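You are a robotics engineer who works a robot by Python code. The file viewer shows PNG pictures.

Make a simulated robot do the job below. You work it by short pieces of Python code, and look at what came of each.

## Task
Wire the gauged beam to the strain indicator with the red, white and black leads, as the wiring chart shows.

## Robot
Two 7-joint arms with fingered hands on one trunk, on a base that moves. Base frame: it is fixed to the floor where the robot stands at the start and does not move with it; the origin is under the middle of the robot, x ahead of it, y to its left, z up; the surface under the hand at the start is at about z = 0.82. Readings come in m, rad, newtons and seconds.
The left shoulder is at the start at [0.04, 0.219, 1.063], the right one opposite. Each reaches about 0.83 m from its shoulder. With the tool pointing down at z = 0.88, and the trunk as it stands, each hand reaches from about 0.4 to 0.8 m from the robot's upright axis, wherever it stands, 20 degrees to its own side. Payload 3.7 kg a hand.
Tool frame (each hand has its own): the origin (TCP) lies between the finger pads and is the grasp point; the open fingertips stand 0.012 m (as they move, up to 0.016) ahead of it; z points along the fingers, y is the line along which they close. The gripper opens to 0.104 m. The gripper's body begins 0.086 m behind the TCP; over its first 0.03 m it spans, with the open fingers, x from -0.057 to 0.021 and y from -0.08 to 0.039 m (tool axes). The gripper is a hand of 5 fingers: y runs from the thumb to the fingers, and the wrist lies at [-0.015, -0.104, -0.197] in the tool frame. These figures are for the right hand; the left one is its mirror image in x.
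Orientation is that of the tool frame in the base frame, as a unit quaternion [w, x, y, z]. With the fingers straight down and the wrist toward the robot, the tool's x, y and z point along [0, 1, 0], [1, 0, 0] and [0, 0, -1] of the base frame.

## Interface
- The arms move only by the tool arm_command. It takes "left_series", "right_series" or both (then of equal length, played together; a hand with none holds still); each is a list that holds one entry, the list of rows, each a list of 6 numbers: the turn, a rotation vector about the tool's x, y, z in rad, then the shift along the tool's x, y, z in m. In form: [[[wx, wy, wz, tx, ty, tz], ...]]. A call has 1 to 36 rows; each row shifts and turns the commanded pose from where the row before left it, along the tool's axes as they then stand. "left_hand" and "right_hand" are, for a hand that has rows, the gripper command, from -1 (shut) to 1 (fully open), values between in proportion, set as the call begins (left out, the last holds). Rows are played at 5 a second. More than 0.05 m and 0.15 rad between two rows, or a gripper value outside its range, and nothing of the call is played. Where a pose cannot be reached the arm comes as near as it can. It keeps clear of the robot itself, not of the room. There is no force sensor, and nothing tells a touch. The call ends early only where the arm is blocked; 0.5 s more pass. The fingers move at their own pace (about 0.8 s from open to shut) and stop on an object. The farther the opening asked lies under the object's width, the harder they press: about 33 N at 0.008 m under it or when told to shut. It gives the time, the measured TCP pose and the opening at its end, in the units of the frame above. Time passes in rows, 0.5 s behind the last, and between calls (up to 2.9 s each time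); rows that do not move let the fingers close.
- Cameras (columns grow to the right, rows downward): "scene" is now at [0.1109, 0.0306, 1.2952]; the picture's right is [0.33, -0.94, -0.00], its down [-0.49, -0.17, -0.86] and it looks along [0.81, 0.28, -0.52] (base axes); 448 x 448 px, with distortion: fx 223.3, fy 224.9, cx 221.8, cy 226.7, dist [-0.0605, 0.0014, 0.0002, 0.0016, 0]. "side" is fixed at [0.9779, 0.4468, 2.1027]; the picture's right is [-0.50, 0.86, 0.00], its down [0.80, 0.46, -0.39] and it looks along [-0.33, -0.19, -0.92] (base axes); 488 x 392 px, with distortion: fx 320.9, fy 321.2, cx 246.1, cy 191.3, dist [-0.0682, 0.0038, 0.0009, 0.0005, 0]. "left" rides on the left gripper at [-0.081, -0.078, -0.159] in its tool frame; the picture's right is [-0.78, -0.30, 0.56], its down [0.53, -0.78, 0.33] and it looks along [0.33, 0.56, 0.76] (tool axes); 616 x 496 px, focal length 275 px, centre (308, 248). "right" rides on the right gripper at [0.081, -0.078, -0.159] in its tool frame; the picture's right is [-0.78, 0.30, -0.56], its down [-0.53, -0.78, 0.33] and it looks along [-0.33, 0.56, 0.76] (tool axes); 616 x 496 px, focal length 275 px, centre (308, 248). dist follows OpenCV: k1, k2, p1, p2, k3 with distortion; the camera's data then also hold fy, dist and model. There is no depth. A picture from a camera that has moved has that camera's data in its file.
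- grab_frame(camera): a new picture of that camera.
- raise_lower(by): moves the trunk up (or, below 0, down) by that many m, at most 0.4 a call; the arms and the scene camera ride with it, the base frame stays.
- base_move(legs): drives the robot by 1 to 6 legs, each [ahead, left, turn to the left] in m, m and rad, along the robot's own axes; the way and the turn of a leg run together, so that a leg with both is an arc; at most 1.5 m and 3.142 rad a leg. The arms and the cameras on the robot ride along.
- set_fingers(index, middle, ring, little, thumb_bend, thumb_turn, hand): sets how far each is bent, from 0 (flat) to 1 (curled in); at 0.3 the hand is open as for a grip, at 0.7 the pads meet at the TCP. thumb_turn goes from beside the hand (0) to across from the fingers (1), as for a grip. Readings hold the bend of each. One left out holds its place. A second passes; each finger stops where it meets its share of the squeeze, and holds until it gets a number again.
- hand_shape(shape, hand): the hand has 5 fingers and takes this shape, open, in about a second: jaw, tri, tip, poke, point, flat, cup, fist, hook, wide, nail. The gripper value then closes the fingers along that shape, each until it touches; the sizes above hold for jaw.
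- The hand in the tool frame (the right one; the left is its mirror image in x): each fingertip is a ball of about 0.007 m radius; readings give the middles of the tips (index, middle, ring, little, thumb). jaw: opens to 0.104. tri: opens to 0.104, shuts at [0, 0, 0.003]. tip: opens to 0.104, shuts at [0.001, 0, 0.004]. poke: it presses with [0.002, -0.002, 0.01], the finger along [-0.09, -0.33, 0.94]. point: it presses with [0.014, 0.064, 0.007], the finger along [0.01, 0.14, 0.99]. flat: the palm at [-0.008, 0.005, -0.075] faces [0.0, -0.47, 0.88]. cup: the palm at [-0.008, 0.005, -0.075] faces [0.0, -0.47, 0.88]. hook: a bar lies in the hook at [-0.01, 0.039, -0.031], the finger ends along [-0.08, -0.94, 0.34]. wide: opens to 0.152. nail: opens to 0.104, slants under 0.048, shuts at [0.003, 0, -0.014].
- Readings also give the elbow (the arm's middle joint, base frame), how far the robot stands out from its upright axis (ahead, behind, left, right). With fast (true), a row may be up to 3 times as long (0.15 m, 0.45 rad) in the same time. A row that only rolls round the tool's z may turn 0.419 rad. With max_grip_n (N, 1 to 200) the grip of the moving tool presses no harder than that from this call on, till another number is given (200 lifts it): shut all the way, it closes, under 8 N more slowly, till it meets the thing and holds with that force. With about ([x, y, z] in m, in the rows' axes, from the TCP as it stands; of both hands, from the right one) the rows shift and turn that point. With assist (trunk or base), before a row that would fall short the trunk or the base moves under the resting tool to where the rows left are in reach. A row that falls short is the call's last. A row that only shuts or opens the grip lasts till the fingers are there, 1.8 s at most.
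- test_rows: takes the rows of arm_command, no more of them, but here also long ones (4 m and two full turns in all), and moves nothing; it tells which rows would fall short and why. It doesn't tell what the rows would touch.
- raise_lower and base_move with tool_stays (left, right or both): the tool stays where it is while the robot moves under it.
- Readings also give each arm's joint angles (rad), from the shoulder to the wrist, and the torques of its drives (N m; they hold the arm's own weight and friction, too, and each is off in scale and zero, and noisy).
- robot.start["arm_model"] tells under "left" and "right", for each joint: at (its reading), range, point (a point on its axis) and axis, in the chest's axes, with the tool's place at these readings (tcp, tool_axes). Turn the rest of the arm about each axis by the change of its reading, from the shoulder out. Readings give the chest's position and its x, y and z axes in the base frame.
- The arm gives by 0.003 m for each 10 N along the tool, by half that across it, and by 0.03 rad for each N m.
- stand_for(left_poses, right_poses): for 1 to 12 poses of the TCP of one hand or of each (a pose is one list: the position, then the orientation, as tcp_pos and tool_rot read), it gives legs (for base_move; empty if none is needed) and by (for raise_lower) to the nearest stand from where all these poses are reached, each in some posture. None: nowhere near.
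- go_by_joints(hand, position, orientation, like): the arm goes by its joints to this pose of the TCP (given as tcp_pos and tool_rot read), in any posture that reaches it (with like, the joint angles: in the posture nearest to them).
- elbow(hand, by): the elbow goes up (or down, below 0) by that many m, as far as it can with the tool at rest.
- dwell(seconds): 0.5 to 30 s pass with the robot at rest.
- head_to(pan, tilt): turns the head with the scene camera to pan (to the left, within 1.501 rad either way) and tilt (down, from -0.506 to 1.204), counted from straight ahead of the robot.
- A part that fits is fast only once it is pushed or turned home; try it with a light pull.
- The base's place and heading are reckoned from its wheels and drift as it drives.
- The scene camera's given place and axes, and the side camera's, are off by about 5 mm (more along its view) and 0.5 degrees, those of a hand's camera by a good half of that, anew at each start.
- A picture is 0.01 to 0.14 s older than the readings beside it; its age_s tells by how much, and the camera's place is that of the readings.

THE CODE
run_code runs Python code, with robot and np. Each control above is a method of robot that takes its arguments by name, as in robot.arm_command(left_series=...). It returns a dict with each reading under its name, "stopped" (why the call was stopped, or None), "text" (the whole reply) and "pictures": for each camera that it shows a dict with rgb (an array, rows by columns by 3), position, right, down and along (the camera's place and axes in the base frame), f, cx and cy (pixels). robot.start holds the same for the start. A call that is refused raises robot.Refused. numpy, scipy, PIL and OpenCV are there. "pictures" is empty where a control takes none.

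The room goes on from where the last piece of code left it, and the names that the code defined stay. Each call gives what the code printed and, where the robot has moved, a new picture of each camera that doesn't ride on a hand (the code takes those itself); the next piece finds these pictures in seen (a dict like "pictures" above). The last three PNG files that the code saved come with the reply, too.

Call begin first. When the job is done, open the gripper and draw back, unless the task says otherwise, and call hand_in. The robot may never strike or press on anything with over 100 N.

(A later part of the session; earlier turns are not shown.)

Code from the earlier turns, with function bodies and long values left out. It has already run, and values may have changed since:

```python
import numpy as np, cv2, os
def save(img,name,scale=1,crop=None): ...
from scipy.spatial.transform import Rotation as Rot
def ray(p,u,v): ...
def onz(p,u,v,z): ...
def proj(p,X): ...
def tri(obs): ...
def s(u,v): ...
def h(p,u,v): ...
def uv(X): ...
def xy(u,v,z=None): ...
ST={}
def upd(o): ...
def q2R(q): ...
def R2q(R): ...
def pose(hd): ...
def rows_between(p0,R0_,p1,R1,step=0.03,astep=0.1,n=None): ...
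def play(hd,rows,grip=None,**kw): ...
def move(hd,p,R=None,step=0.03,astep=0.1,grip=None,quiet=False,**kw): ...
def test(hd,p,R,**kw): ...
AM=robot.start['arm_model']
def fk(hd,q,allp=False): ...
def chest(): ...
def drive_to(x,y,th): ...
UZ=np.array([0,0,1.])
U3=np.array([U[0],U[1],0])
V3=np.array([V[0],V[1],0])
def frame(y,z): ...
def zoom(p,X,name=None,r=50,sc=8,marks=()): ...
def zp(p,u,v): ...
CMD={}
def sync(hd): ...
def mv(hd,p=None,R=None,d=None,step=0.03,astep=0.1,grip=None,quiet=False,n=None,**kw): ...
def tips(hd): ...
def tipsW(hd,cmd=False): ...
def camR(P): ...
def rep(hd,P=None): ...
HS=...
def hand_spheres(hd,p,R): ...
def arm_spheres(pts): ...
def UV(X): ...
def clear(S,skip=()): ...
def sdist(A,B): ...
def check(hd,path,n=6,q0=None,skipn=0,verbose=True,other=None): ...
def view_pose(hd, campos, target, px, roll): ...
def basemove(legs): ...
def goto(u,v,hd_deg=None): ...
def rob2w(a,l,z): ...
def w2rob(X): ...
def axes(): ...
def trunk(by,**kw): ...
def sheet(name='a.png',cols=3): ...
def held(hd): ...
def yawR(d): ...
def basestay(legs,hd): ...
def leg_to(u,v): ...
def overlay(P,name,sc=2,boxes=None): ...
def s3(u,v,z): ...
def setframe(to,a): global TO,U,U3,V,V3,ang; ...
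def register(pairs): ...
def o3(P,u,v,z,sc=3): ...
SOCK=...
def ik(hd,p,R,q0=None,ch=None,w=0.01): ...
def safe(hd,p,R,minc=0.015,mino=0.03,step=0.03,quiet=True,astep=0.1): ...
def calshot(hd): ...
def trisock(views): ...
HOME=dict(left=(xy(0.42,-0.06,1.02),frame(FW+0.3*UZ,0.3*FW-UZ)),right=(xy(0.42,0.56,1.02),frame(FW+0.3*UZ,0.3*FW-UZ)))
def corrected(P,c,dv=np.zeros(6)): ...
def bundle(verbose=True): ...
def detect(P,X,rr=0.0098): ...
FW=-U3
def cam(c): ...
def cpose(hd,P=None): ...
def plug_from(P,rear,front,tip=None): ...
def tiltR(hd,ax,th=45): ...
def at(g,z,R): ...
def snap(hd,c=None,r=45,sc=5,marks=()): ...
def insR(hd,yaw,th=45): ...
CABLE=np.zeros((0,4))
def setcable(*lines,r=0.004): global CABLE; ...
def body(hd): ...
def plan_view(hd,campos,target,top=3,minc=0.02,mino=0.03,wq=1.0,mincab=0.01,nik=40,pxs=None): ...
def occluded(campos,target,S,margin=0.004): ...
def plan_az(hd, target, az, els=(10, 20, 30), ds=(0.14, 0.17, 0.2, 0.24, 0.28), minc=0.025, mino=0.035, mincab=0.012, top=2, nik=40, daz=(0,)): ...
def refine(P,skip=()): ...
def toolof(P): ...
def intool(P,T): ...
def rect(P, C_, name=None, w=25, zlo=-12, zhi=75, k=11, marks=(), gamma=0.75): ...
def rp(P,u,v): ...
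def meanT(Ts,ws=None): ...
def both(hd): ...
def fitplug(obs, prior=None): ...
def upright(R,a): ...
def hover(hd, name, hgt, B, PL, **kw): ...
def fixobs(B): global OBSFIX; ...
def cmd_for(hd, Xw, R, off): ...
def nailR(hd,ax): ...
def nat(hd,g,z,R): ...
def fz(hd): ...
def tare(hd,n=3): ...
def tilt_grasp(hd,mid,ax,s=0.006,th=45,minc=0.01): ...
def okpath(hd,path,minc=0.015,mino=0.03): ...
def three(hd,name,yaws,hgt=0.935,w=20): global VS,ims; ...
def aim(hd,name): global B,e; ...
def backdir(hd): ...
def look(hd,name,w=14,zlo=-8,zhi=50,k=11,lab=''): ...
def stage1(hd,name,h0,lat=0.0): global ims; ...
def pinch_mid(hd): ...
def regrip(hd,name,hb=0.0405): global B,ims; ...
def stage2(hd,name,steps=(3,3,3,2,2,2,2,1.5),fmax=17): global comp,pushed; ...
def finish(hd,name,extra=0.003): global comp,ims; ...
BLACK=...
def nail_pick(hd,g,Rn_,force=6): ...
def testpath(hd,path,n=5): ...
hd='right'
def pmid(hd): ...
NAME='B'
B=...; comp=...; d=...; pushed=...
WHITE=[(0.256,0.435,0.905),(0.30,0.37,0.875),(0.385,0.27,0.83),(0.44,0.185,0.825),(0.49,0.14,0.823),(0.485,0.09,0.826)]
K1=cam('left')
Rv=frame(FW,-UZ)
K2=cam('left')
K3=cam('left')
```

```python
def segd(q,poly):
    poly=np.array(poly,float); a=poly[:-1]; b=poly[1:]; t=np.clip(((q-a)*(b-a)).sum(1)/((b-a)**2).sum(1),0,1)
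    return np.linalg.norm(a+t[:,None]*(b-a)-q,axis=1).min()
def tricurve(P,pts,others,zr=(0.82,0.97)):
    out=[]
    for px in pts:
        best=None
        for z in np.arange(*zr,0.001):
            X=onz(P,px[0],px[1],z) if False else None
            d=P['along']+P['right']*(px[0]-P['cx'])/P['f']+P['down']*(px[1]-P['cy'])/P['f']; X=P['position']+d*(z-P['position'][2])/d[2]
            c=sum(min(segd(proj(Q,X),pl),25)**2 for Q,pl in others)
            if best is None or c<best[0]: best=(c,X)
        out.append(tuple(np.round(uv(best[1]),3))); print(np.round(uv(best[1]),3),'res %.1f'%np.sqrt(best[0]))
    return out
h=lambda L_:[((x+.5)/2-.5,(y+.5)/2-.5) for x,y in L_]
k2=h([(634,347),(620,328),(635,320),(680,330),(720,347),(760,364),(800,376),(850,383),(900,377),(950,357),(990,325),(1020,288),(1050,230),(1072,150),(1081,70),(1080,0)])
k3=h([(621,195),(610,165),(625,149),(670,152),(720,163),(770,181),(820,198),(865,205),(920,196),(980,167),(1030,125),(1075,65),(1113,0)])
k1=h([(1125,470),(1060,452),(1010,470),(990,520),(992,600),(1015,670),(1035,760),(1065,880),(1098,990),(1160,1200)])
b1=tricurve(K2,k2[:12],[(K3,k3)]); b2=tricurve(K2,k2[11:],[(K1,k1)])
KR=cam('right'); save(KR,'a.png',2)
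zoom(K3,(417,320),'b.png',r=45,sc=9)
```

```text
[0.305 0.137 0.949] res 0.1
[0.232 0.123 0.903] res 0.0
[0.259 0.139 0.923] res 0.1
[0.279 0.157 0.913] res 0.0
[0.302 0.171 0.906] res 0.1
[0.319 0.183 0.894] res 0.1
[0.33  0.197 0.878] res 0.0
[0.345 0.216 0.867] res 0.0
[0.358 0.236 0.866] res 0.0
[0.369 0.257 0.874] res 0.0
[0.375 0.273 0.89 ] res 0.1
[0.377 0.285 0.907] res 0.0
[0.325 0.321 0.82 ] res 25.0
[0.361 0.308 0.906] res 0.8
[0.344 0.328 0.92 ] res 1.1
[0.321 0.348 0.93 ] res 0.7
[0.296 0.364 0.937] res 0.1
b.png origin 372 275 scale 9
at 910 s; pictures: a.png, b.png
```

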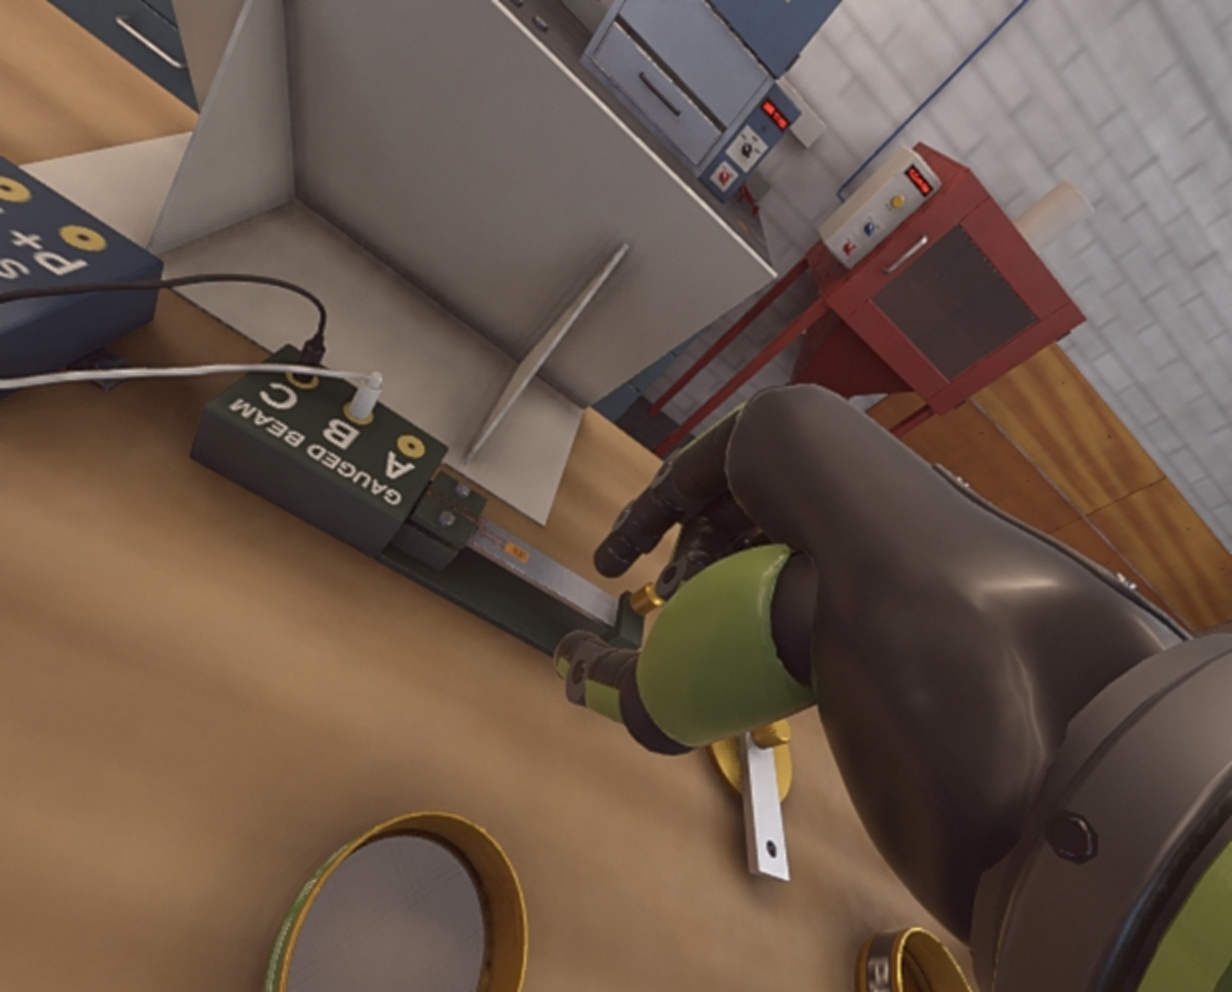

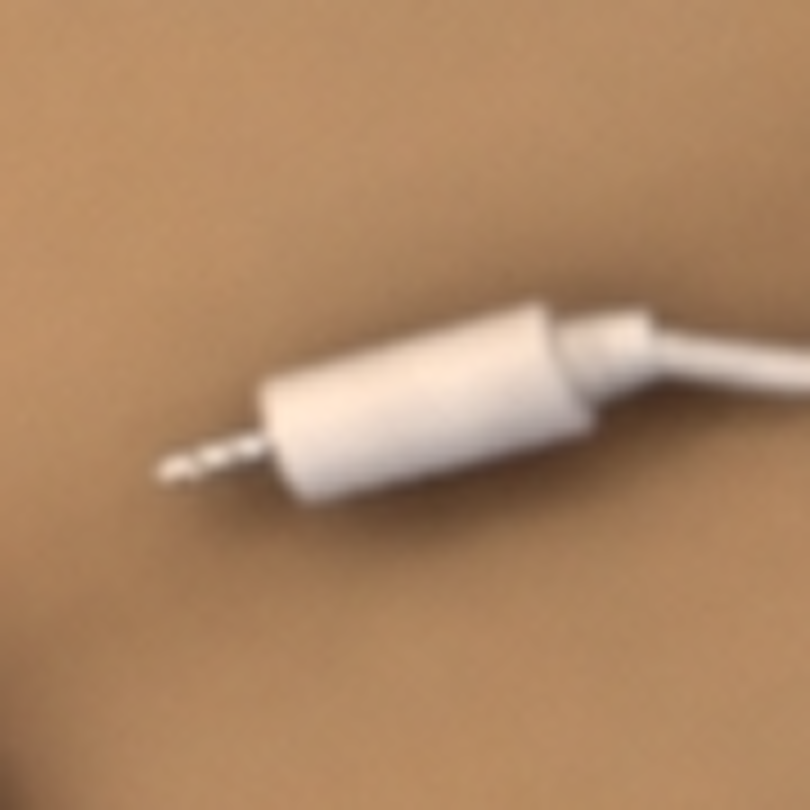

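```python
BLACK=[(0.254,0.122,0.907),(0.255,0.126,0.922),(0.262,0.137,0.925),(0.28,0.155,0.915),(0.302,0.171,0.903),(0.32,0.185,0.89),(0.335,0.2,0.878),(0.35,0.22,0.872),(0.37,0.257,0.875),(0.372,0.285,0.895),(0.361,0.308,0.906),(0.344,0.328,0.92),(0.321,0.348,0.93),(0.296,0.364,0.937),(0.265,0.39,0.935),(0.254,0.4,0.907)]
setcable(BLACK,r=0.002)
print(HS)
for hd_ in ('left','right'):
    for yw in (-30,-15,0,15,30,45,60,75,90,105,120):
        R=insR(hd_,yw); p=at(SOCK['S-'],0.897,R); S=hand_spheres(hd_,p,R)
        dc=np.linalg.norm(S[:,None,:3]-CABLE[None,:,:3],axis=2)-S[:,3:4]-0.002
        q,ep,ea,pts=ik(hd_,p,R); rng=np.array(AM[hd_]['range'])
        print(hd_,yw,'box',clear(S),'cable %.3f sph %d'%(dc.min(),dc.min(1).argmin()),'ik %.3f margin %.2f'%(ep+ea*.1,np.minimum(q-rng[:,0],rng[:,1]-q).min()),'arm',clear(arm_spheres(pts)))
```

```text
[[ 0.     0.014  0.002  0.008]
 [ 0.    -0.014  0.002  0.009]
 [ 0.     0.028 -0.025  0.011]
 [ 0.     0.034 -0.05   0.012]
 [-0.018  0.022 -0.04   0.018]
 [-0.04   0.018 -0.048  0.017]
 [ 0.    -0.028 -0.025  0.012]
 [ 0.    -0.042 -0.055  0.017]
 [ 0.     0.02  -0.08   0.022]
 [-0.035  0.015 -0.08   0.024]
 [-0.017 -0.02  -0.1    0.042]
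 [-0.017 -0.05  -0.125  0.04 ]
 [-0.015 -0.075 -0.16   0.038]
 [-0.015 -0.104 -0.197  0.048]
 [ 0.086 -0.086 -0.171  0.028]
 [ 0.04  -0.085 -0.17   0.015]]
left -30 box (-0.0035, 'plugD', 6) cable -0.001 sph 6 ik 0.022 margin 0.11 arm (0.1387, 'plugD', 12)
left -15 box (0.0049, 'plugD', 6) cable 0.002 sph 6 ik 0.000 margin 0.47 arm (0.1346, 'plugD', 12)
left 0 box (-0.0021, 'plugD', 4) cable 0.001 sph 6 ik 0.000 margin 0.60 arm (0.1334, 'ind', 12)
left 15 box (-0.0126, 'plugD', 4) cable -0.004 sph 6 ik 0.000 margin 0.66 arm (0.1261, 'ind', 12)
left 30 box (-0.0133, 'plugD', 4) cable -0.006 sph 4 ik 0.000 margin 0.61 arm (0.1274, 'ind', 12)
left 45 box (-0.0088, 'plugD', 2) cable -0.005 sph 2 ik 0.000 margin 0.55 arm (0.1251, 'table', 5)
left 60 box (-0.0088, 'plugD', 2) cable -0.008 sph 2 ik 0.000 margin 0.46 arm (0.1257, 'table', 5)
left 75 box (-0.0044, 'plugD', 2) cable -0.001 sph 2 ik 0.000 margin 0.34 arm (0.1302, 'ind', 12)
left 90 box (0.0039, 'plugD', 2) cable 0.002 sph 2 ik 0.000 margin 0.17 arm (0.1221, 'ind', 12)
left 105 box (0.0107, 'plugD', 0) cable 0.002 sph 4 ik 0.016 margin 0.01 arm (0.1222, 'ind', 12)
left 120 box (0.0125, 'plugD', 0) cable -0.005 sph 4 ik 0.049 margin 0.01 arm (0.1341, 'ind', 12)
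right -30 box (0.01, 'gl2', 10) cable 0.015 sph 1 ik 0.021 margin 0.11 arm (0.0744, 'plugC', 12)
right -15 box (0.0202, 'gl2', 9) cable 0.012 sph 1 ik 0.000 margin 0.46 arm (0.0809, 'plugC', 12)
right 0 box (0.0201, 'ind', 5) cable 0.011 sph 1 ik 0.000 margin 0.63 arm (0.1136, 'ind', 12)
right 15 box (0.0201, 'ind', 5) cable 0.004 sph 6 ik 0.000 margin 0.62 arm (0.1186, 'ind', 12)
right 30 box (0.0177, 'plugD', 1) cable -0.002 sph 6 ik 0.000 margin 0.56 arm (0.1271, 'ind', 12)
right 45 box (0.0143, 'plugD', 1) cable -0.006 sph 6 ik 0.000 margin 0.47 arm (0.1335, 'ind', 12)
right 60 box (0.0115, 'plugD', 1) cable -0.003 sph 6 ik 0.000 margin 0.36 arm (0.1347, 'ind', 12)
right 75 box (0.0097, 'plugD', 1) cable 0.000 sph 5 ik 0.000 margin 0.19 arm (0.1303, 'ind', 12)
right 90 box (0.0029, 'plugD', 6) cable -0.003 sph 4 ik 0.011 margin 0.01 arm (0.1292, 'ind', 12)
right 105 box (-0.0054, 'plugD', 6) cable -0.008 sph 4 ik 0.044 margin 0.01 arm (0.1381, 'ind', 12)
right 120 box (-0.0098, 'plugD', 6) cable -0.009 sph 6 ik 0.077 margin 0.01 arm (0.1498, 'ind', 12)
at 910 s; pictures: none, as the robot has not moved
```

```python
mid,ax=plug_from(K3,(567,365),(285,440),(157,474))
def dirv(d): return yawR(d)@FW
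for pos in [(0.47,0.10),(0.46,0.16),(0.44,0.22)]:
    for d in (70,50,30,10,-10,-30,-50,-70,-90):
        R=tiltR('right',dirv(d)); p=at(xy(*pos,0),0.828,R); q,ep,ea,pts=ik('right',p,R); rng=np.array(AM['right']['range'])
        S=hand_spheres('right',p,R)
        print(pos,d,'ik %.3f margin %.2f'%(ep+ea*.1,np.minimum(q-rng[:,0],rng[:,1]-q).min()),np.round(q,2),clear(S[2:],skip=('table',)),'elbow',np.round(uv(pts[3]),2))
```

```text
plug mid uv [0.5017 0.0936 0.826 ] len 0.0279 pin 0.0136 dir (0=fwd,+left) 79.2
(0.47, 0.1) 70 ik 0.000 margin 0.57 [ 1.33  0.21 -1.99  1.12 -0.4   0.89  0.32] (0.0737, 'ind', 12) elbow [0.57 0.46 1.13]
(0.47, 0.1) 50 ik 0.000 margin 0.71 [ 0.73  0.31 -1.07  1.43  1.55 -0.96 -2.05] (0.0944, 'ind', 5) elbow [0.66 0.49 0.99]
(0.47, 0.1) 30 ik 0.000 margin 0.48 [ 1.37  0.34 -2.09  1.65  0.25 -0.11  0.08] (0.1085, 'ind', 4) elbow [0.58 0.5  1.14]
(0.47, 0.1) 10 ik 0.000 margin 0.75 [ 1.03  0.37 -1.71  1.76  0.22 -0.6  -0.04] (0.1136, 'ind', 3) elbow [0.62 0.51 1.05]
(0.47, 0.1) -10 ik 0.000 margin 0.65 [ 0.94  0.25 -1.66  1.77 -0.   -1.01  0.25] (0.1077, 'ind', 3) elbow [0.63 0.47 1.02]
(0.47, 0.1) -30 ik 0.000 margin 0.48 [ 0.94  0.08 -1.7   1.66 -0.05 -1.36  0.51] (0.1011, 'ind', 3) elbow [0.62 0.42 1.02]
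(0.47, 0.1) -50 ik 0.000 margin 0.29 [ 0.97 -0.11 -1.72  1.45  0.02 -1.62  0.73] (0.0945, 'ind', 3) elbow [0.62 0.36 1.03]
(0.47, 0.1) -70 ik 0.000 margin 0.10 [ 0.97 -0.3  -1.7   1.15  0.12 -1.78  0.9 ] (0.0856, 'ind', 2) elbow [0.64 0.3  1.04]
(0.47, 0.1) -90 ik 0.018 margin 0.01 [ 0.94 -0.39 -1.57  0.94  0.12 -1.88  1.02] (0.0755, 'ind', 1) elbow [0.65 0.27 1.04]
(0.46, 0.16) 70 ik 0.000 margin 0.60 [ 1.33  0.35 -1.97  1.16 -0.43  0.96  0.27] (0.0647, 'ind', 5) elbow [0.58 0.5  1.13]
(0.46, 0.16) 50 ik 0.000 margin 0.82 [ 0.69  0.42 -0.96  1.47  1.62 -1.05 -2.15] (0.0844, 'ind', 5) elbow [0.68 0.53 0.99]
(0.46, 0.16) 30 ik 0.000 margin 0.82 [ 0.9   0.58 -1.43  1.69  1.36 -0.48 -1.49] (0.0985, 'ind', 4) elbow [0.66 0.57 1.04]
(0.46, 0.16) 10 ik 0.000 margin 0.68 [ 1.05  0.55 -1.72  1.83  0.26 -0.5  -0.09] (0.1037, 'ind', 3) elbow [0.63 0.56 1.07]
(0.46, 0.16) -10 ik 0.000 margin 0.64 [ 0.91  0.44 -1.62  1.87  0.   -0.92  0.2 ] (0.0976, 'ind', 3) elbow [0.64 0.53 1.03]
(0.46, 0.16) -30 ik 0.000 margin 0.67 [ 0.92  0.27 -1.65  1.8  -0.08 -1.31  0.46] (0.0909, 'ind', 3) elbow [0.63 0.48 1.02]
(0.46, 0.16) -50 ik 0.000 margin 0.39 [ 0.96  0.08 -1.69  1.64 -0.01 -1.61  0.7 ] (0.0838, 'ind', 2) elbow [0.62 0.42 1.02]
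(0.46, 0.16) -70 ik 0.000 margin 0.20 [ 1.01 -0.1  -1.72  1.39  0.15 -1.81  0.93] (0.0746, 'ind', 2) elbow [0.61 0.36 1.04]
(0.46, 0.16) -90 ik 0.000 margin 0.10 [ 1.06 -0.27 -1.73  1.06  0.34 -1.91  1.12] (0.061, 'ind', 1) elbow [0.62 0.31 1.06]
(0.44, 0.22) 70 ik 0.000 margin 0.63 [ 1.31  0.44 -1.93  1.09 -0.45  1.1   0.2 ] (0.0447, 'ind', 5) elbow [0.59 0.53 1.13]
(0.44, 0.22) 50 ik 0.000 margin 0.58 [ 1.34  0.58 -1.99  1.41 -0.4   0.64  0.38] (0.0644, 'ind', 5) elbow [0.61 0.57 1.14]
(0.44, 0.22) 30 ik 0.000 margin 0.86 [ 0.69  0.65 -1.09  1.66  1.52 -0.69 -1.81] (0.0785, 'ind', 4) elbow [0.7  0.59 1.01]
(0.44, 0.22) 10 ik 0.000 margin 0.69 [ 1.13  0.69 -1.79  1.83  0.31 -0.34 -0.12] (0.0842, 'ind', 3) elbow [0.65 0.6  1.1 ]
(0.44, 0.22) -10 ik 0.000 margin 0.61 [ 0.9   0.61 -1.57  1.9   0.05 -0.79  0.13] (0.0781, 'ind', 3) elbow [0.66 0.58 1.04]
(0.44, 0.22) -30 ik 0.000 margin 0.64 [ 0.89  0.45 -1.59  1.87 -0.07 -1.19  0.41] (0.0716, 'ind', 3) elbow [0.65 0.53 1.02]
(0.44, 0.22) -50 ik 0.000 margin 0.47 [ 0.94  0.27 -1.64  1.74 -0.04 -1.54  0.65] (0.0638, 'ind', 2) elbow [0.63 0.48 1.02]
(0.44, 0.22) -70 ik 0.000 margin 0.23 [ 1.01  0.09 -1.68  1.53  0.11 -1.77  0.89] (0.0546, 'ind', 2) elbow [0.61 0.42 1.04]
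(0.44, 0.22) -90 ik 0.000 margin 0.11 [ 1.1  -0.08 -1.75  1.24  0.37 -1.89  1.14] (0.041, 'ind', 1) elbow [0.6  0.36 1.06]
at 910 s; pictures: none, as the robot has not moved
```

```python
WHITE=[(0.256,0.435,0.905),(0.30,0.37,0.875),(0.385,0.27,0.84),(0.45,0.19,0.825),(0.51,0.14,0.823)]
setcable(BLACK,WHITE,r=0.003)
print(safe('left',xy(0.42,-0.25,1.04),HOME['left'][1]))
hd='right'
g=mid-0.006*ax; Rg=tiltR(hd,ax)
S=hand_spheres(hd,at(g,0.828,Rg),Rg); print(np.round([np.r_[uv(s[:3]),s[3]] for s in S],3)); print(sdist(S[2:],CABLE))
Ra=tiltR(hd,dirv(-20),60); Rb=tiltR(hd,dirv(30),50)
pathin=[(xy(0.47,0.30,1.0),Ra),(xy(0.49,0.15,0.96),Rb),(at(g,0.92,Rg),Rg),(at(g,0.828,Rg),Rg)]
r=check(hd,pathin); print(testpath(hd,pathin,n=8))
```

```text
True
[[0.517 0.098 0.829 0.008]
 [0.489 0.103 0.829 0.009]
 [0.534 0.114 0.848 0.011]
 [0.543 0.13  0.866 0.012]
 [0.528 0.113 0.871 0.018]
 [0.522 0.104 0.893 0.017]
 [0.479 0.124 0.848 0.012]
 [0.469 0.148 0.869 0.017]
 [0.533 0.154 0.887 0.022]
 [0.524 0.13  0.912 0.024]
 [0.495 0.163 0.913 0.042]
 [0.468 0.186 0.931 0.04 ]
 [0.449 0.217 0.954 0.038]
 [0.425 0.248 0.98  0.048]
 [0.453 0.296 0.891 0.028]
 [0.447 0.264 0.922 0.015]]
0.02557148694524925
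  leg: clear (0.1183, 'ladder', 18) other 0.318 ikerr 0.0000 margin 0.23 q [ 1.17  0.89 -1.23  2.26  0.86 -1.13  0.01]
  leg: clear (0.1295, 'table', 1) other 0.289 ikerr 0.0000 margin 0.27 q [ 1.19  0.62 -1.41  1.98  1.32 -0.72 -1.03]
  leg: clear (0.0921, 'table', 1) other 0.286 ikerr 0.0000 margin 0.61 q [ 1.07  0.29 -1.24  1.36  2.   -1.31 -2.35]
  leg: clear (0.0001, 'table', 1) other 0.295 ikerr 0.0000 margin 0.46 q [ 0.9   0.21 -1.19  1.16  1.87 -1.33 -2.54]
every row is in reach
True
at 913 s; pictures: scene, side
```

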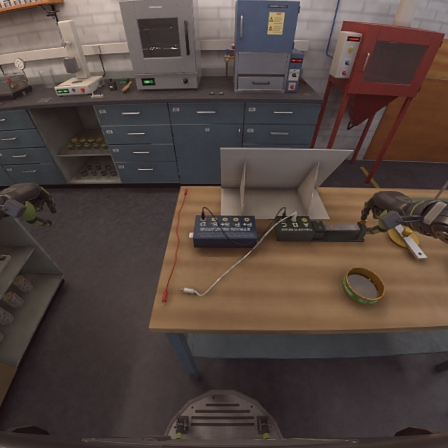

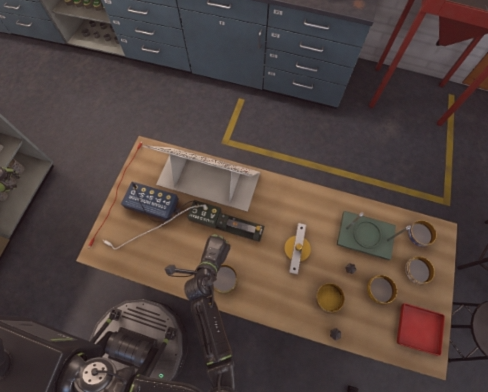

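```python
for p,R in pathin[:3]:
    o=mv(hd,p,R,quiet=True); print(np.round(ST['right_joint angles'],2),np.round(uv(np.array(ST['right_elbow'])),2))
    if o.get('stopped'): break
mv(hd,at(g,0.88,Rg),Rg,step=0.02,grip=-0.5,quiet=True)
P=cam(hd); rep(hd,P); save(P,'a.png',2); zoom(P,mid,'b.png',r=40,sc=9,marks=[mid,mid-0.014*ax,mid+0.028*ax])
```

```text
[ 1.16  0.88 -1.23  2.26  0.84 -1.14  0.01] [0.67 0.64 1.13]
[ 1.2   0.62 -1.41  1.98  1.32 -0.72 -1.01] [0.62 0.58 1.11]
[ 1.13  0.3  -1.31  1.35  2.07 -1.27 -2.37] [0.6  0.49 1.08]
   cam-derived err [-2.1 -2.9 -2.1] [-0.06 -0.15  0.03] tips [[-0.1, 20.3, 4.1], [-0.2, -20.6, 2.9]] bend [0.6, 0.93, 0.95, 0.96, 0.59, 1.0] tq [17.73, -0.15, 4.28, 3.28]
b.png origin 195 247 scale 9
at 922 s; pictures: scene, side, a.png, b.png
```

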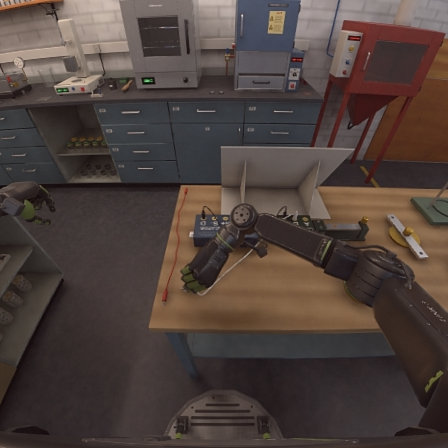

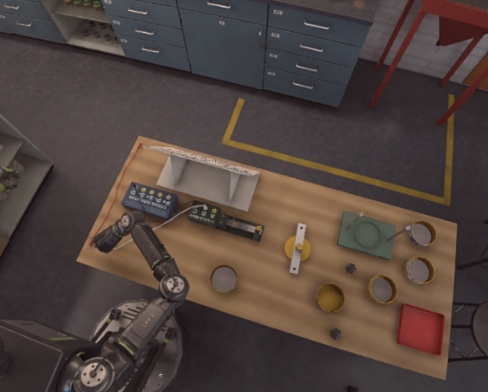

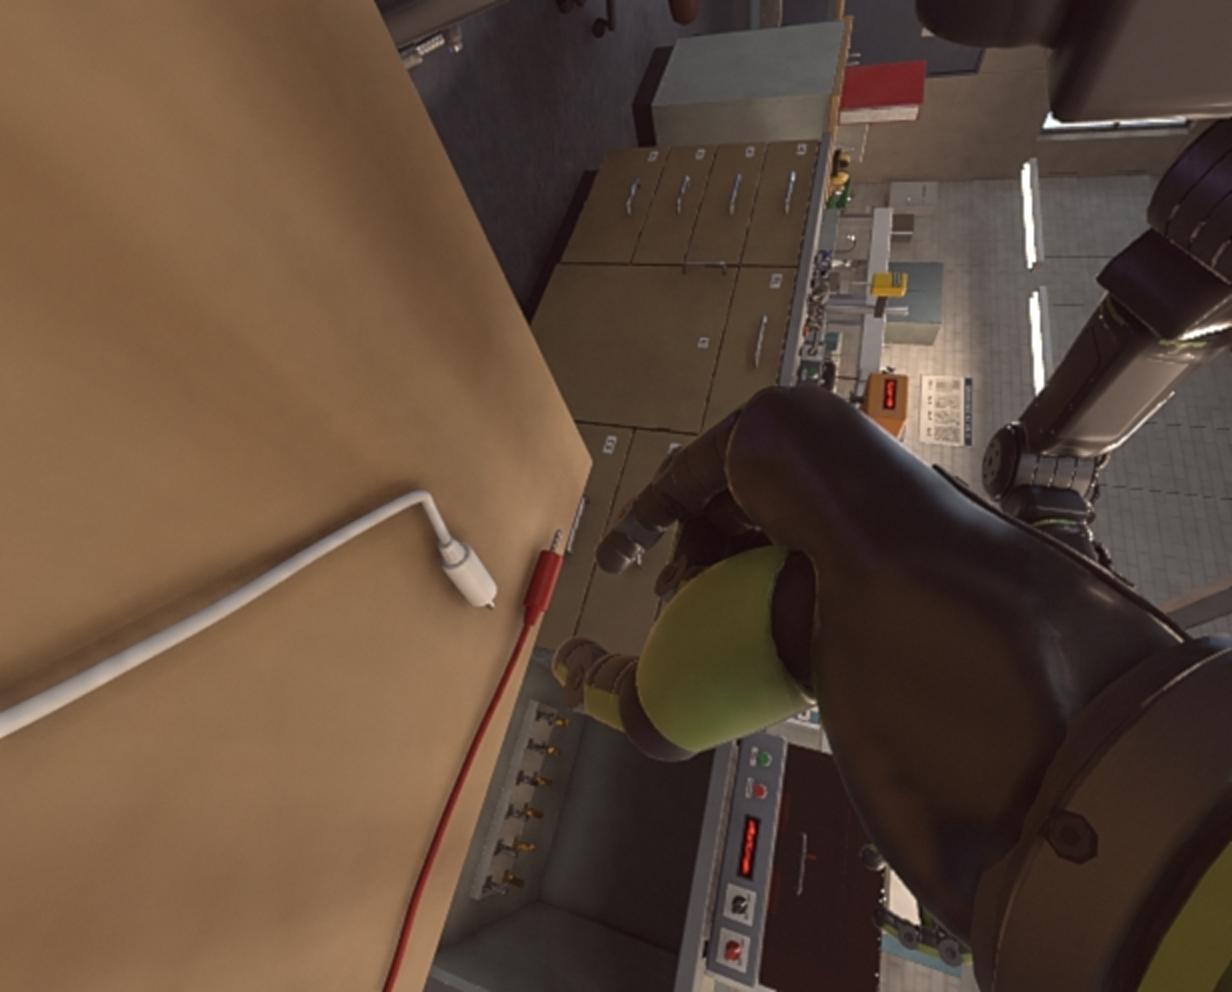

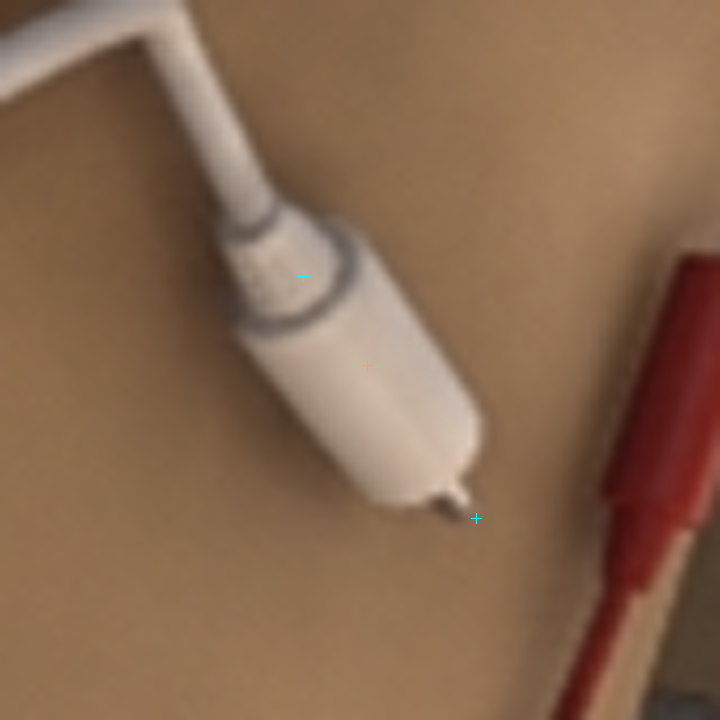

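```python
er=(toolof(P)[0]+pose(hd)[0])/2-CMD[hd][0]; er[2]=0; print('err uvz',np.array([U3,V3,UZ])@er)
ims=[]
res=tilt_grasp(hd,mid-0.7*er,ax); sheet(cols=4)
```

```text
err uvz [-0.0029 -0.0022  0.    ]
  leg: clear (0.0172, 'table', 4) other 0.318 ikerr 0.0000 margin 0.45 q [ 0.96  0.25 -1.3   1.19  1.97 -1.27 -2.55]
   cam-derived err [-4.5 -2.3 -1.9] [-0.15 -0.03 -0.11] tips [[-0.4, 15.7, 4.5], [0.4, -15.5, 2.7]] bend [0.63, 0.93, 0.95, 0.96, 0.63, 1.0] tq [17.42, -0.51, 3.44, 3.41]
  z 0.829 F [-0.7  0.8  2.6]
  z 0.8275 F [-0.2 -0.4  5.3]
   cam-derived err [-3.  -3.   0.9] [-0.27 -0.11 -0.14] tips [[0.2, 15.0, 3.9], [-0.9, -16.6, 3.4]] bend [0.63, 0.93, 0.95, 0.96, 0.63, 1.0] tq [15.57, -0.8, 2.71, 2.51]
   cam-derived err [-1.9 -3.2  1.9] [-0.37 -0.27  0.01] tips [[1.5, 10.5, 5.0], [0.5, -11.0, 3.2]] bend [0.65, 0.98, 1.0, 1.0, 0.67, 1.0] tq [15.68, 0.29, 2.79, 1.9]
   cam-derived err [-3.5 -2.3 -1.9] [ 0.1   0.03 -0.01] tips [[1.5, 10.5, 5.0], [0.2, -12.2, 2.5]] bend [0.66, 0.97, 0.99, 1.0, 0.68, 1.0] tq [17.76, -0.47, 4.07, 3.81]
held True
at 931 s; pictures: scene, side, a.png
```

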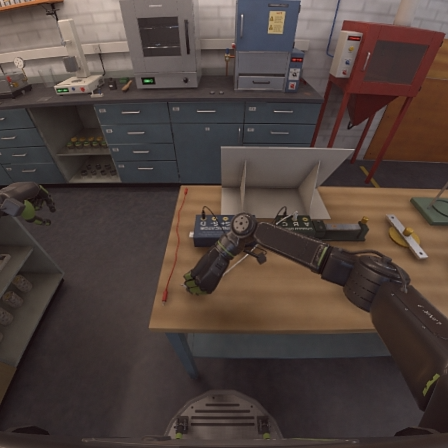

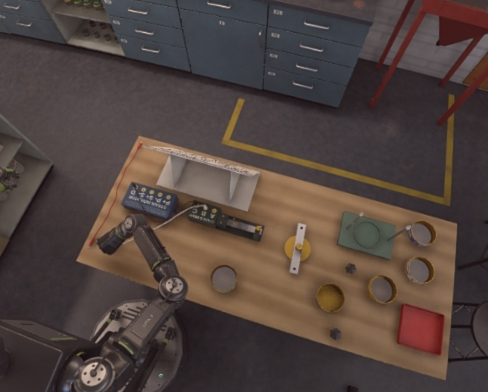

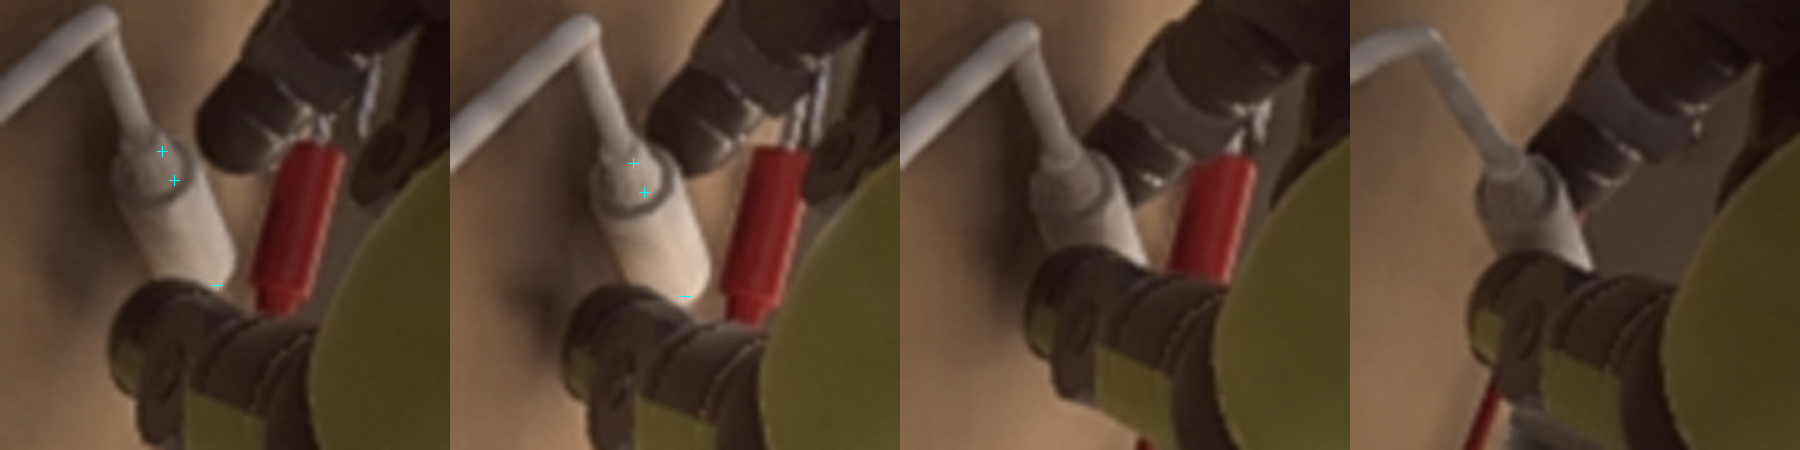

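```python
Ri=insR(hd,0); R0=CMD[hd][1]
w=Rot.from_matrix(R0.T@Ri).as_rotvec(); print(w)
Rs=[R0@Rot.from_rotvec(w*t).as_matrix() for t in (0,0.33,0.66,1)]
print([np.round(np.array([U3,V3,UZ])@R@np.array([-.707,0,.707]),2) for R in Rs])
path=[(xy(0.47,0.12,0.92),Rs[0]),(xy(0.44,0.13,0.95),Rs[1]),(xy(0.41,0.13,0.96),Rs[2]),(xy(0.37,0.14,0.97),Rs[3])]
r=check(hd,path); print(okpath(hd,path,0.015,0.03))
if testpath(hd,path,n=8) and okpath(hd,path):
    ims=[]
    mv(hd,grip=-1,max_grip_n=8,n=2,quiet=True)
    for p,R in path:
        mv(hd,p,R,step=0.015,astep=0.06,quiet=True); snap(hd,r=110,sc=2); print(np.round(ST['right_joint angles'],2))
        if not held(hd): print('lost'); break
    sheet(cols=4); save(cam('scene'),'b.png',4,(130,150,370,330))
```

```text
[0.     0.1999 3.0023]
[array([-0.19, -0.98,  0.  ]), array([-0.7 , -0.65, -0.28]), array([-0.62, -0.18, -0.76]), array([-0., -0., -1.])]
  leg: clear (0.0346, 'table', 1) other 0.306 ikerr 0.0000 margin 0.51 q [ 1.08  0.27 -1.17  1.21  1.99 -1.42 -2.43]
  leg: clear (0.093, 'table', 1) other 0.305 ikerr 0.0000 margin 0.61 q [ 0.9   0.37 -0.96  1.31  2.12 -1.1  -1.68]
  leg: clear (0.0955, 'ind', 1) other 0.318 ikerr 0.0000 margin 0.76 q [ 0.91  0.54 -1.15  1.59  1.78 -0.41 -0.44]
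  leg: clear (0.0907, 'ind', 5) other 0.318 ikerr 0.0001 margin 0.75 q [ 0.79  0.35 -0.84  1.7   0.66 -1.    1.23]
True
every row is in reach
   cam-derived err [-4.5 -1.1 -1.1] [-0.13  0.06 -0.1 ] tips [[1.5, 10.5, 5.0], [0.2, -12.2, 2.5]] bend [0.66, 0.97, 0.99, 1.0, 0.68, 1.0] tq [19.32, 0.2, 4.29, 2.94]
[ 1.14  0.28 -1.27  1.2   2.09 -1.37 -2.47]
   cam-derived err [-3.6 -1.3 -1.5] [-0.19 -0.05  0.22] tips [[1.5, 10.5, 5.0], [0.2, -12.2, 2.5]] bend [0.65, 0.98, 0.99, 1.0, 0.68, 1.0] tq [18.06, 0.2, 3.73, 3.9]
[ 1.02  0.42 -1.18  1.28  2.34 -1.   -1.79]
   cam-derived err [-2.4 -1.  -1.4] [ 0.15  0.03 -0.03] tips [[1.5, 10.5, 5.0], [0.2, -12.2, 2.5]] bend [0.65, 0.98, 0.99, 1.0, 0.68, 1.0] tq [17.38, -0.16, 5.06, 2.66]
[ 1.17  0.59 -1.52  1.58  2.35 -0.2  -0.81]
   cam-derived err [-2.6 -1.2 -0.7] [-0.27  0.13  0.32] tips [[2.2, 8.5, 4.9], [-0.3, -12.0, 2.4]] bend [0.67, 0.98, 0.99, 1.0, 0.67, 1.0] tq [19.67, 0.22, 2.49, -2.59]
[ 2.    0.18 -2.56  1.7   2.88  0.36  0.44]
at 946 s; pictures: scene, side, a.png, b.png
```

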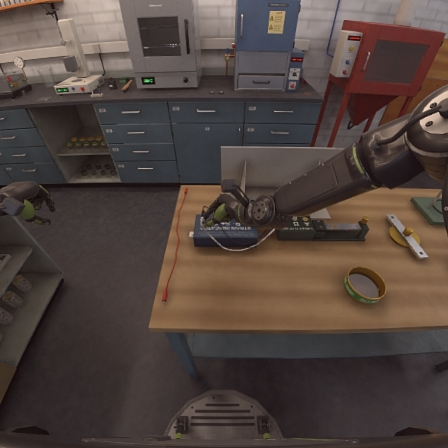

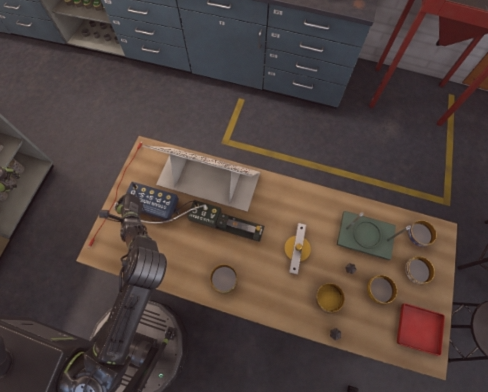

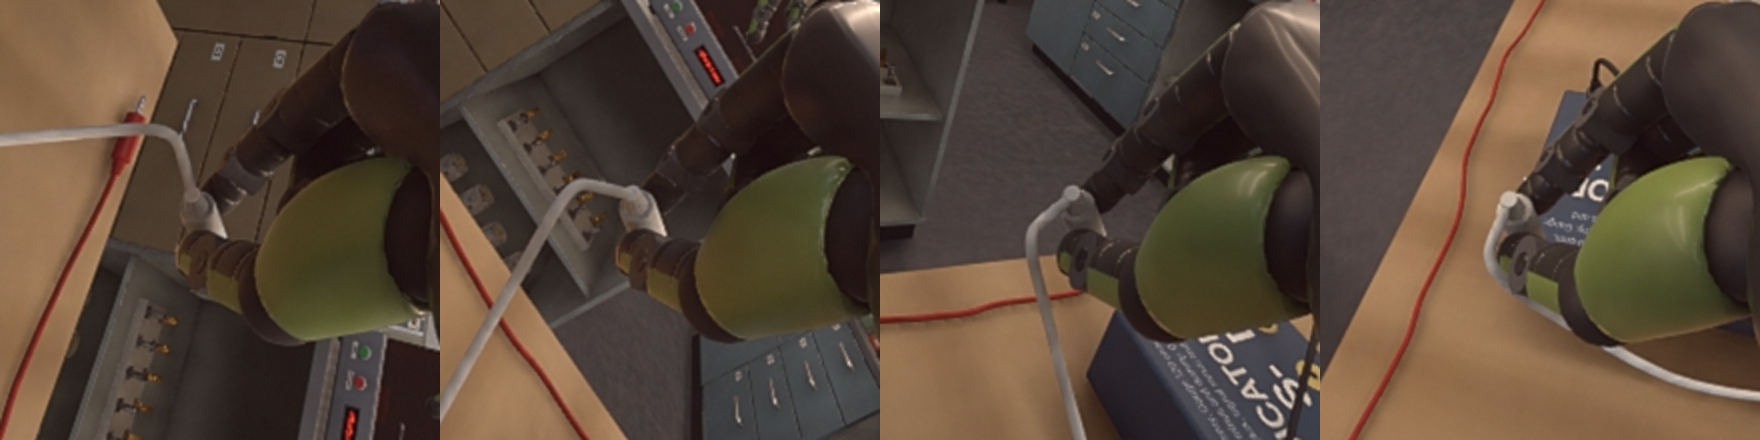

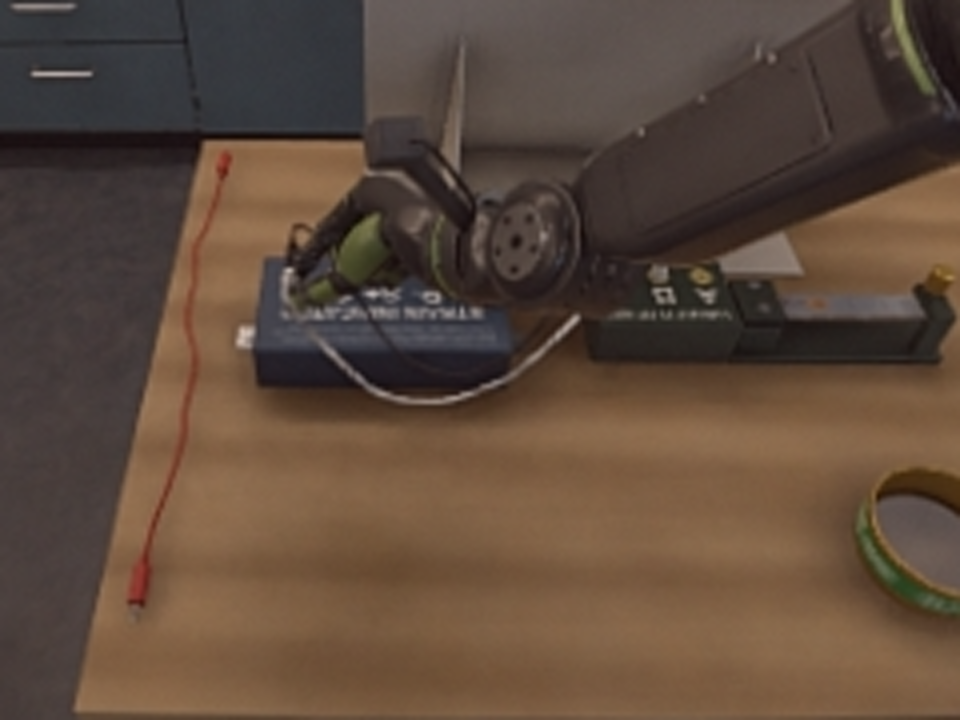

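```python
print(np.round(np.array(AM['right']['range']),2).tolist()); print(np.round(uv(np.array(ST['right_elbow'])),2))
for yw in (-15,0,15,40):
    R=insR(hd,yw); path=[(at(xy(0.30,0.16,0),0.97,Ri),Ri),(at(SOCK['S-'],0.965,Ri),Ri),(at(SOCK['S-'],0.94,R),R),(at(SOCK['S-'],0.885,R),R)]
    print(yw); check(hd,path); testpath(hd,path)
```

```text
[[-1.15, 2.97], [-0.4, 2.57], [-2.57, 2.57], [0.03, 2.51], [-2.86, 2.86], [-2.01, 2.01], [-3.0, 3.0]]
[0.58 0.46 1.32]
-15
  leg: clear (0.0621, 'plugD', 0) other 0.318 ikerr 0.0001 margin 0.01 q [ 1.88  0.23 -2.49  1.39  2.54  0.12  0.68]
  leg: clear (0.0489, 'ch4', 8) other 0.318 ikerr 0.0001 margin 0.10 q [ 1.67  0.28 -2.18  1.12  2.05 -0.13  0.91]
  leg: clear (0.0265, 'gl2', 9) other 0.318 ikerr 0.0000 margin 0.56 q [ 1.31  0.24 -1.49  0.75  2.11 -0.62  0.11]
  leg: clear (0.0091, 'ind', 1) other 0.318 ikerr 0.0000 margin 0.53 q [ 1.18  0.15 -1.31  0.56  2.05 -0.66 -0.08]
every row is in reach
0
  leg: clear (0.0621, 'plugD', 0) other 0.318 ikerr 0.0001 margin 0.01 q [ 1.88  0.23 -2.49  1.39  2.54  0.12  0.68]
  leg: clear (0.0489, 'ch4', 8) other 0.318 ikerr 0.0001 margin 0.10 q [ 1.67  0.28 -2.18  1.12  2.05 -0.13  0.91]
  leg: clear (0.0338, 'plugD', 1) other 0.318 ikerr 0.0000 margin 0.42 q [ 1.52  0.31 -1.97  1.08  1.71 -0.21  1.05]
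  leg: clear (0.0081, 'ind', 5) other 0.318 ikerr 0.0000 margin 0.63 q [ 1.32  0.28 -1.79  0.96  1.67 -0.23  0.88]
every row is in reach
15
  leg: clear (0.0621, 'plugD', 0) other 0.318 ikerr 0.0001 margin 0.01 q [ 1.88  0.23 -2.49  1.39  2.54  0.12  0.68]
  leg: clear (0.0489, 'ch4', 8) other 0.318 ikerr 0.0001 margin 0.10 q [ 1.67  0.28 -2.18  1.12  2.05 -0.13  0.91]
  leg: clear (0.031, 'plugD', 1) other 0.318 ikerr 0.0118 margin 0.01 q [ 1.78  0.12 -2.56  1.21  2.85  0.2   0.58]
  leg: clear (0.0081, 'ind', 5) other 0.318 ikerr 0.0112 margin 0.01 q [ 1.64  0.08 -2.56  1.12  2.85  0.25  0.55]
right hand would fall short: row 14, 15 (row 14: joint 3, 5 at its end (1 is at the shoulder); short by 0.004 m and 0.052 rad; another posture of the arm reaches the last pose; with assist the robot looks for a place from which the rows are in reach)
40
  leg: clear (0.0621, 'plugD', 0) other 0.318 ikerr 0.0001 margin 0.01 q [ 1.88  0.23 -2.49  1.39  2.54  0.12  0.68]
  leg: clear (0.0489, 'ch4', 8) other 0.318 ikerr 0.0001 margin 0.10 q [ 1.67  0.28 -2.18  1.12  2.05 -0.13  0.91]
  leg: clear (0.0267, 'plugD', 1) other 0.316 ikerr 0.0002 margin 0.62 q [ 1.26  0.24 -1.53  1.32  0.34 -1.09  2.38]
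  leg: clear (0.0081, 'ind', 5) other 0.317 ikerr 0.0000 margin 0.59 q [ 1.06  0.19 -1.38  1.22  0.16 -1.02  2.31]
right hand would fall short: row 12, 13, 14, 15 (row 12: joint 3, 5 at its end (1 is at the shoulder); short by 0.004 m and 0.122 rad; another posture of the arm reaches the last pose; with assist the robot looks for a place from which the rows are in reach)
at 946 s; pictures: scene, side
```

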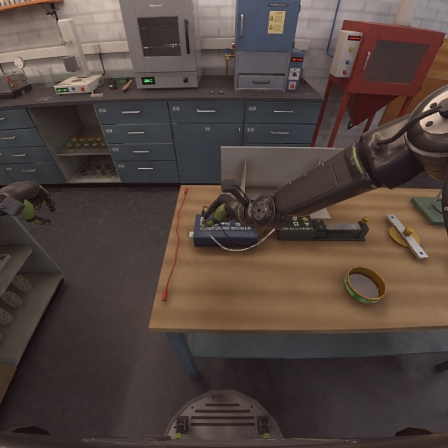

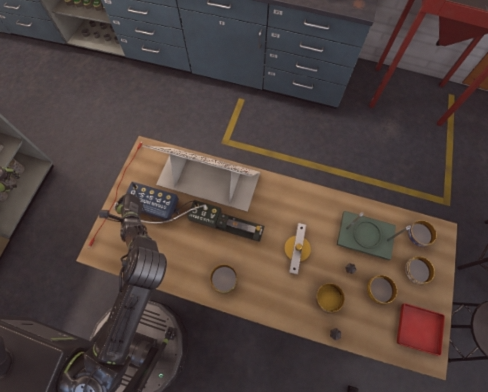

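```python
R=insR(hd,-20); path=[(at(xy(0.32,0.16,0),0.97,R),R)]
check(hd,path)
if okpath(hd,path) and testpath(hd,path):
    mv(hd,*path[0],step=0.01,astep=0.04,quiet=True); print(np.round(ST['right_joint angles'],2),np.round(uv(np.array(ST['right_elbow'])),2),held(hd))
    for yw in (0,15,40):
        R=insR(hd,yw); path=[(at(SOCK['S-'],0.965,R),R),(at(SOCK['S-'],0.885,R),R)]
        print(yw); check(hd,path); testpath(hd,path)
```

```text
leg: clear (0.0701, 'plugD', 0) other 0.318 ikerr 0.0001 margin 0.03 q [ 1.49  0.44 -1.77  1.2   2.23 -0.45  0.25]
every row is in reach
[ 1.53  0.43 -1.85  1.21  2.34 -0.41  0.2 ] [0.58 0.53 1.18] True
0
  leg: clear (0.0489, 'ch4', 8) other 0.318 ikerr 0.0001 margin 0.44 q [ 1.65  0.29 -2.13  1.12  1.9  -0.16  1.02]
  leg: clear (0.0081, 'ind', 5) other 0.318 ikerr 0.0000 margin 0.48 q [ 1.36  0.28 -1.86  0.97  1.72 -0.2   0.9 ]
every row is in reach
15
  leg: clear (0.0504, 'plugD', 1) other 0.318 ikerr 0.0137 margin 0.01 q [ 1.84  0.13 -2.56  1.24  2.85  0.17  0.6 ]
  leg: clear (0.0081, 'ind', 5) other 0.318 ikerr 0.0130 margin 0.01 q [ 1.65  0.08 -2.56  1.12  2.85  0.25  0.55]
every row is in reach
40
  leg: clear (0.0476, 'plugD', 1) other 0.313 ikerr 0.0634 margin 0.01 q [ 1.79  0.15 -2.56  1.29  2.85  0.38  0.78]
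  leg: clear (0.0081, 'ind', 5) other 0.314 ikerr 0.0625 margin 0.01 q [ 1.58  0.1  -2.56  1.15  2.85  0.48  0.74]
every row is in reach
at 948 s; pictures: scene, side
```

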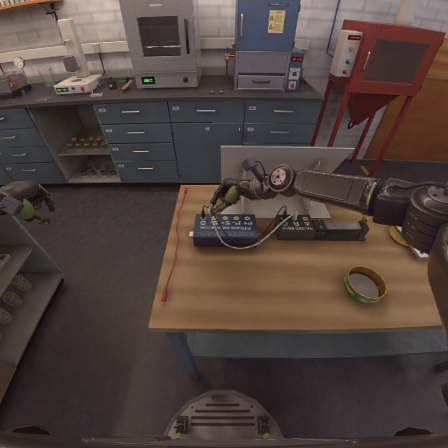

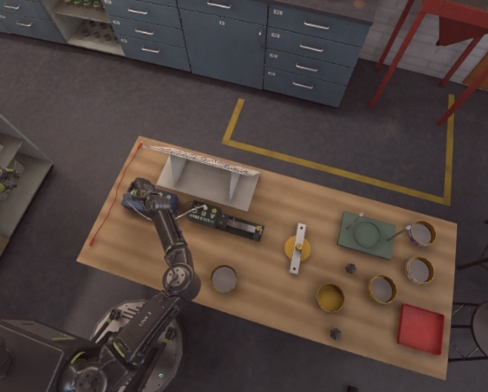

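```python
upd(robot.elbow(hand='right',by=-0.07)); print(np.round(ST['right_joint angles'],2),np.round(uv(np.array(ST['right_elbow'])),2),held(hd),(pose(hd)[0]-CMD[hd][0])*1000)
R=insR(hd,15); path=[(at(xy(0.29,0.165,0),0.97,R),R),(at(SOCK['S-'],0.965,R),R)]
check(hd,path)
if held(hd) and okpath(hd,path) and testpath(hd,path):
    for p,R in path:
        mv(hd,p,R,step=0.01,astep=0.05,quiet=True); print(np.round(ST['right_joint angles'],2),np.round(uv(np.array(ST['right_elbow'])),2),held(hd))
    save(cam(hd),'a.png',2); save(cam('scene'),'b.png',4,(130,150,370,330))
    for az in (-10,5,20,35,50):
        G=plan_az('left',SOCK['S-']+0.025*UZ,az,els=(14,20))
```

```text
[ 1.27  0.44 -1.37  1.2   1.77 -0.64  0.44] [0.59 0.53 1.12] True [-2.3487 -1.3271 -0.9749]
  leg: clear (0.0637, 'plugD', 0) other 0.318 ikerr 0.0000 margin 0.83 q [ 1.18  0.43 -1.31  1.49  0.61 -0.82  1.79]
  leg: clear (0.0504, 'plugD', 1) other 0.318 ikerr 0.0000 margin 0.75 q [ 1.21  0.35 -1.32  1.29  0.69 -0.73  1.68]
every row is in reach
[ 1.23  0.45 -1.4   1.49  0.61 -0.78  1.86] [0.6  0.53 1.11] True
[ 1.27  0.36 -1.43  1.29  0.71 -0.68  1.76] [0.58 0.51 1.11] True
az -10 el 14 d 0.14 tcp [0.262 0.042 0.884] px (0.3, -0.45) margin 0.68 (0.0279, 'ind', 7) other 0.045 turn 0.56
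az -10 el 14 d 0.14 tcp [0.271 0.031 0.895] px (0.6, -0.4) margin 0.65 (0.0298, 'ind', 7) other 0.066 turn 0.64
az 5 el 14 d 0.14 tcp [0.234 0.045 0.871] px (0.3, -0.45) margin 0.73 (0.0292, 'plugD', 8) other 0.056 turn 0.48
az 5 el 14 d 0.14 tcp [0.241 0.032 0.881] px (0.6, -0.4) margin 0.75 (0.0347, 'ind', 7) other 0.077 turn 0.50
az 20 el 14 d 0.14 tcp [0.213 0.041 0.865] px (0.6, -0.4) margin 0.54 (0.0252, 'table', 1) other 0.089 turn 0.44
az 20 el 14 d 0.14 tcp [0.224 0.019 0.866] px (0.8, -0.5) margin 0.71 (0.0258, 'table', 1) other 0.091 turn 0.44
az 35 el 14 d 0.14 tcp [0.184 0.032 0.88 ] px (0.8, -0.5) margin 0.59 (0.0398, 'table', 1) other 0.100 turn 0.56
az 35 el 14 d 0.14 tcp [0.179 0.055 0.879] px (0.6, -0.4) margin 0.69 (0.0394, 'table', 1) other 0.085 turn 0.63
az 50 el 14 d 0.14 tcp [0.152 0.081 0.965] px (0.8, -0.5) margin 0.73 (0.041, 'ind', 14) other 0.064 turn 1.23
az 50 el 20 d 0.14 tcp [0.147 0.087 0.965] px (0.8, -0.5) margin 0.74 (0.0527, 'ind', 14) other 0.059 turn 1.23
at 954 s; pictures: scene, side, a.png, b.png
```

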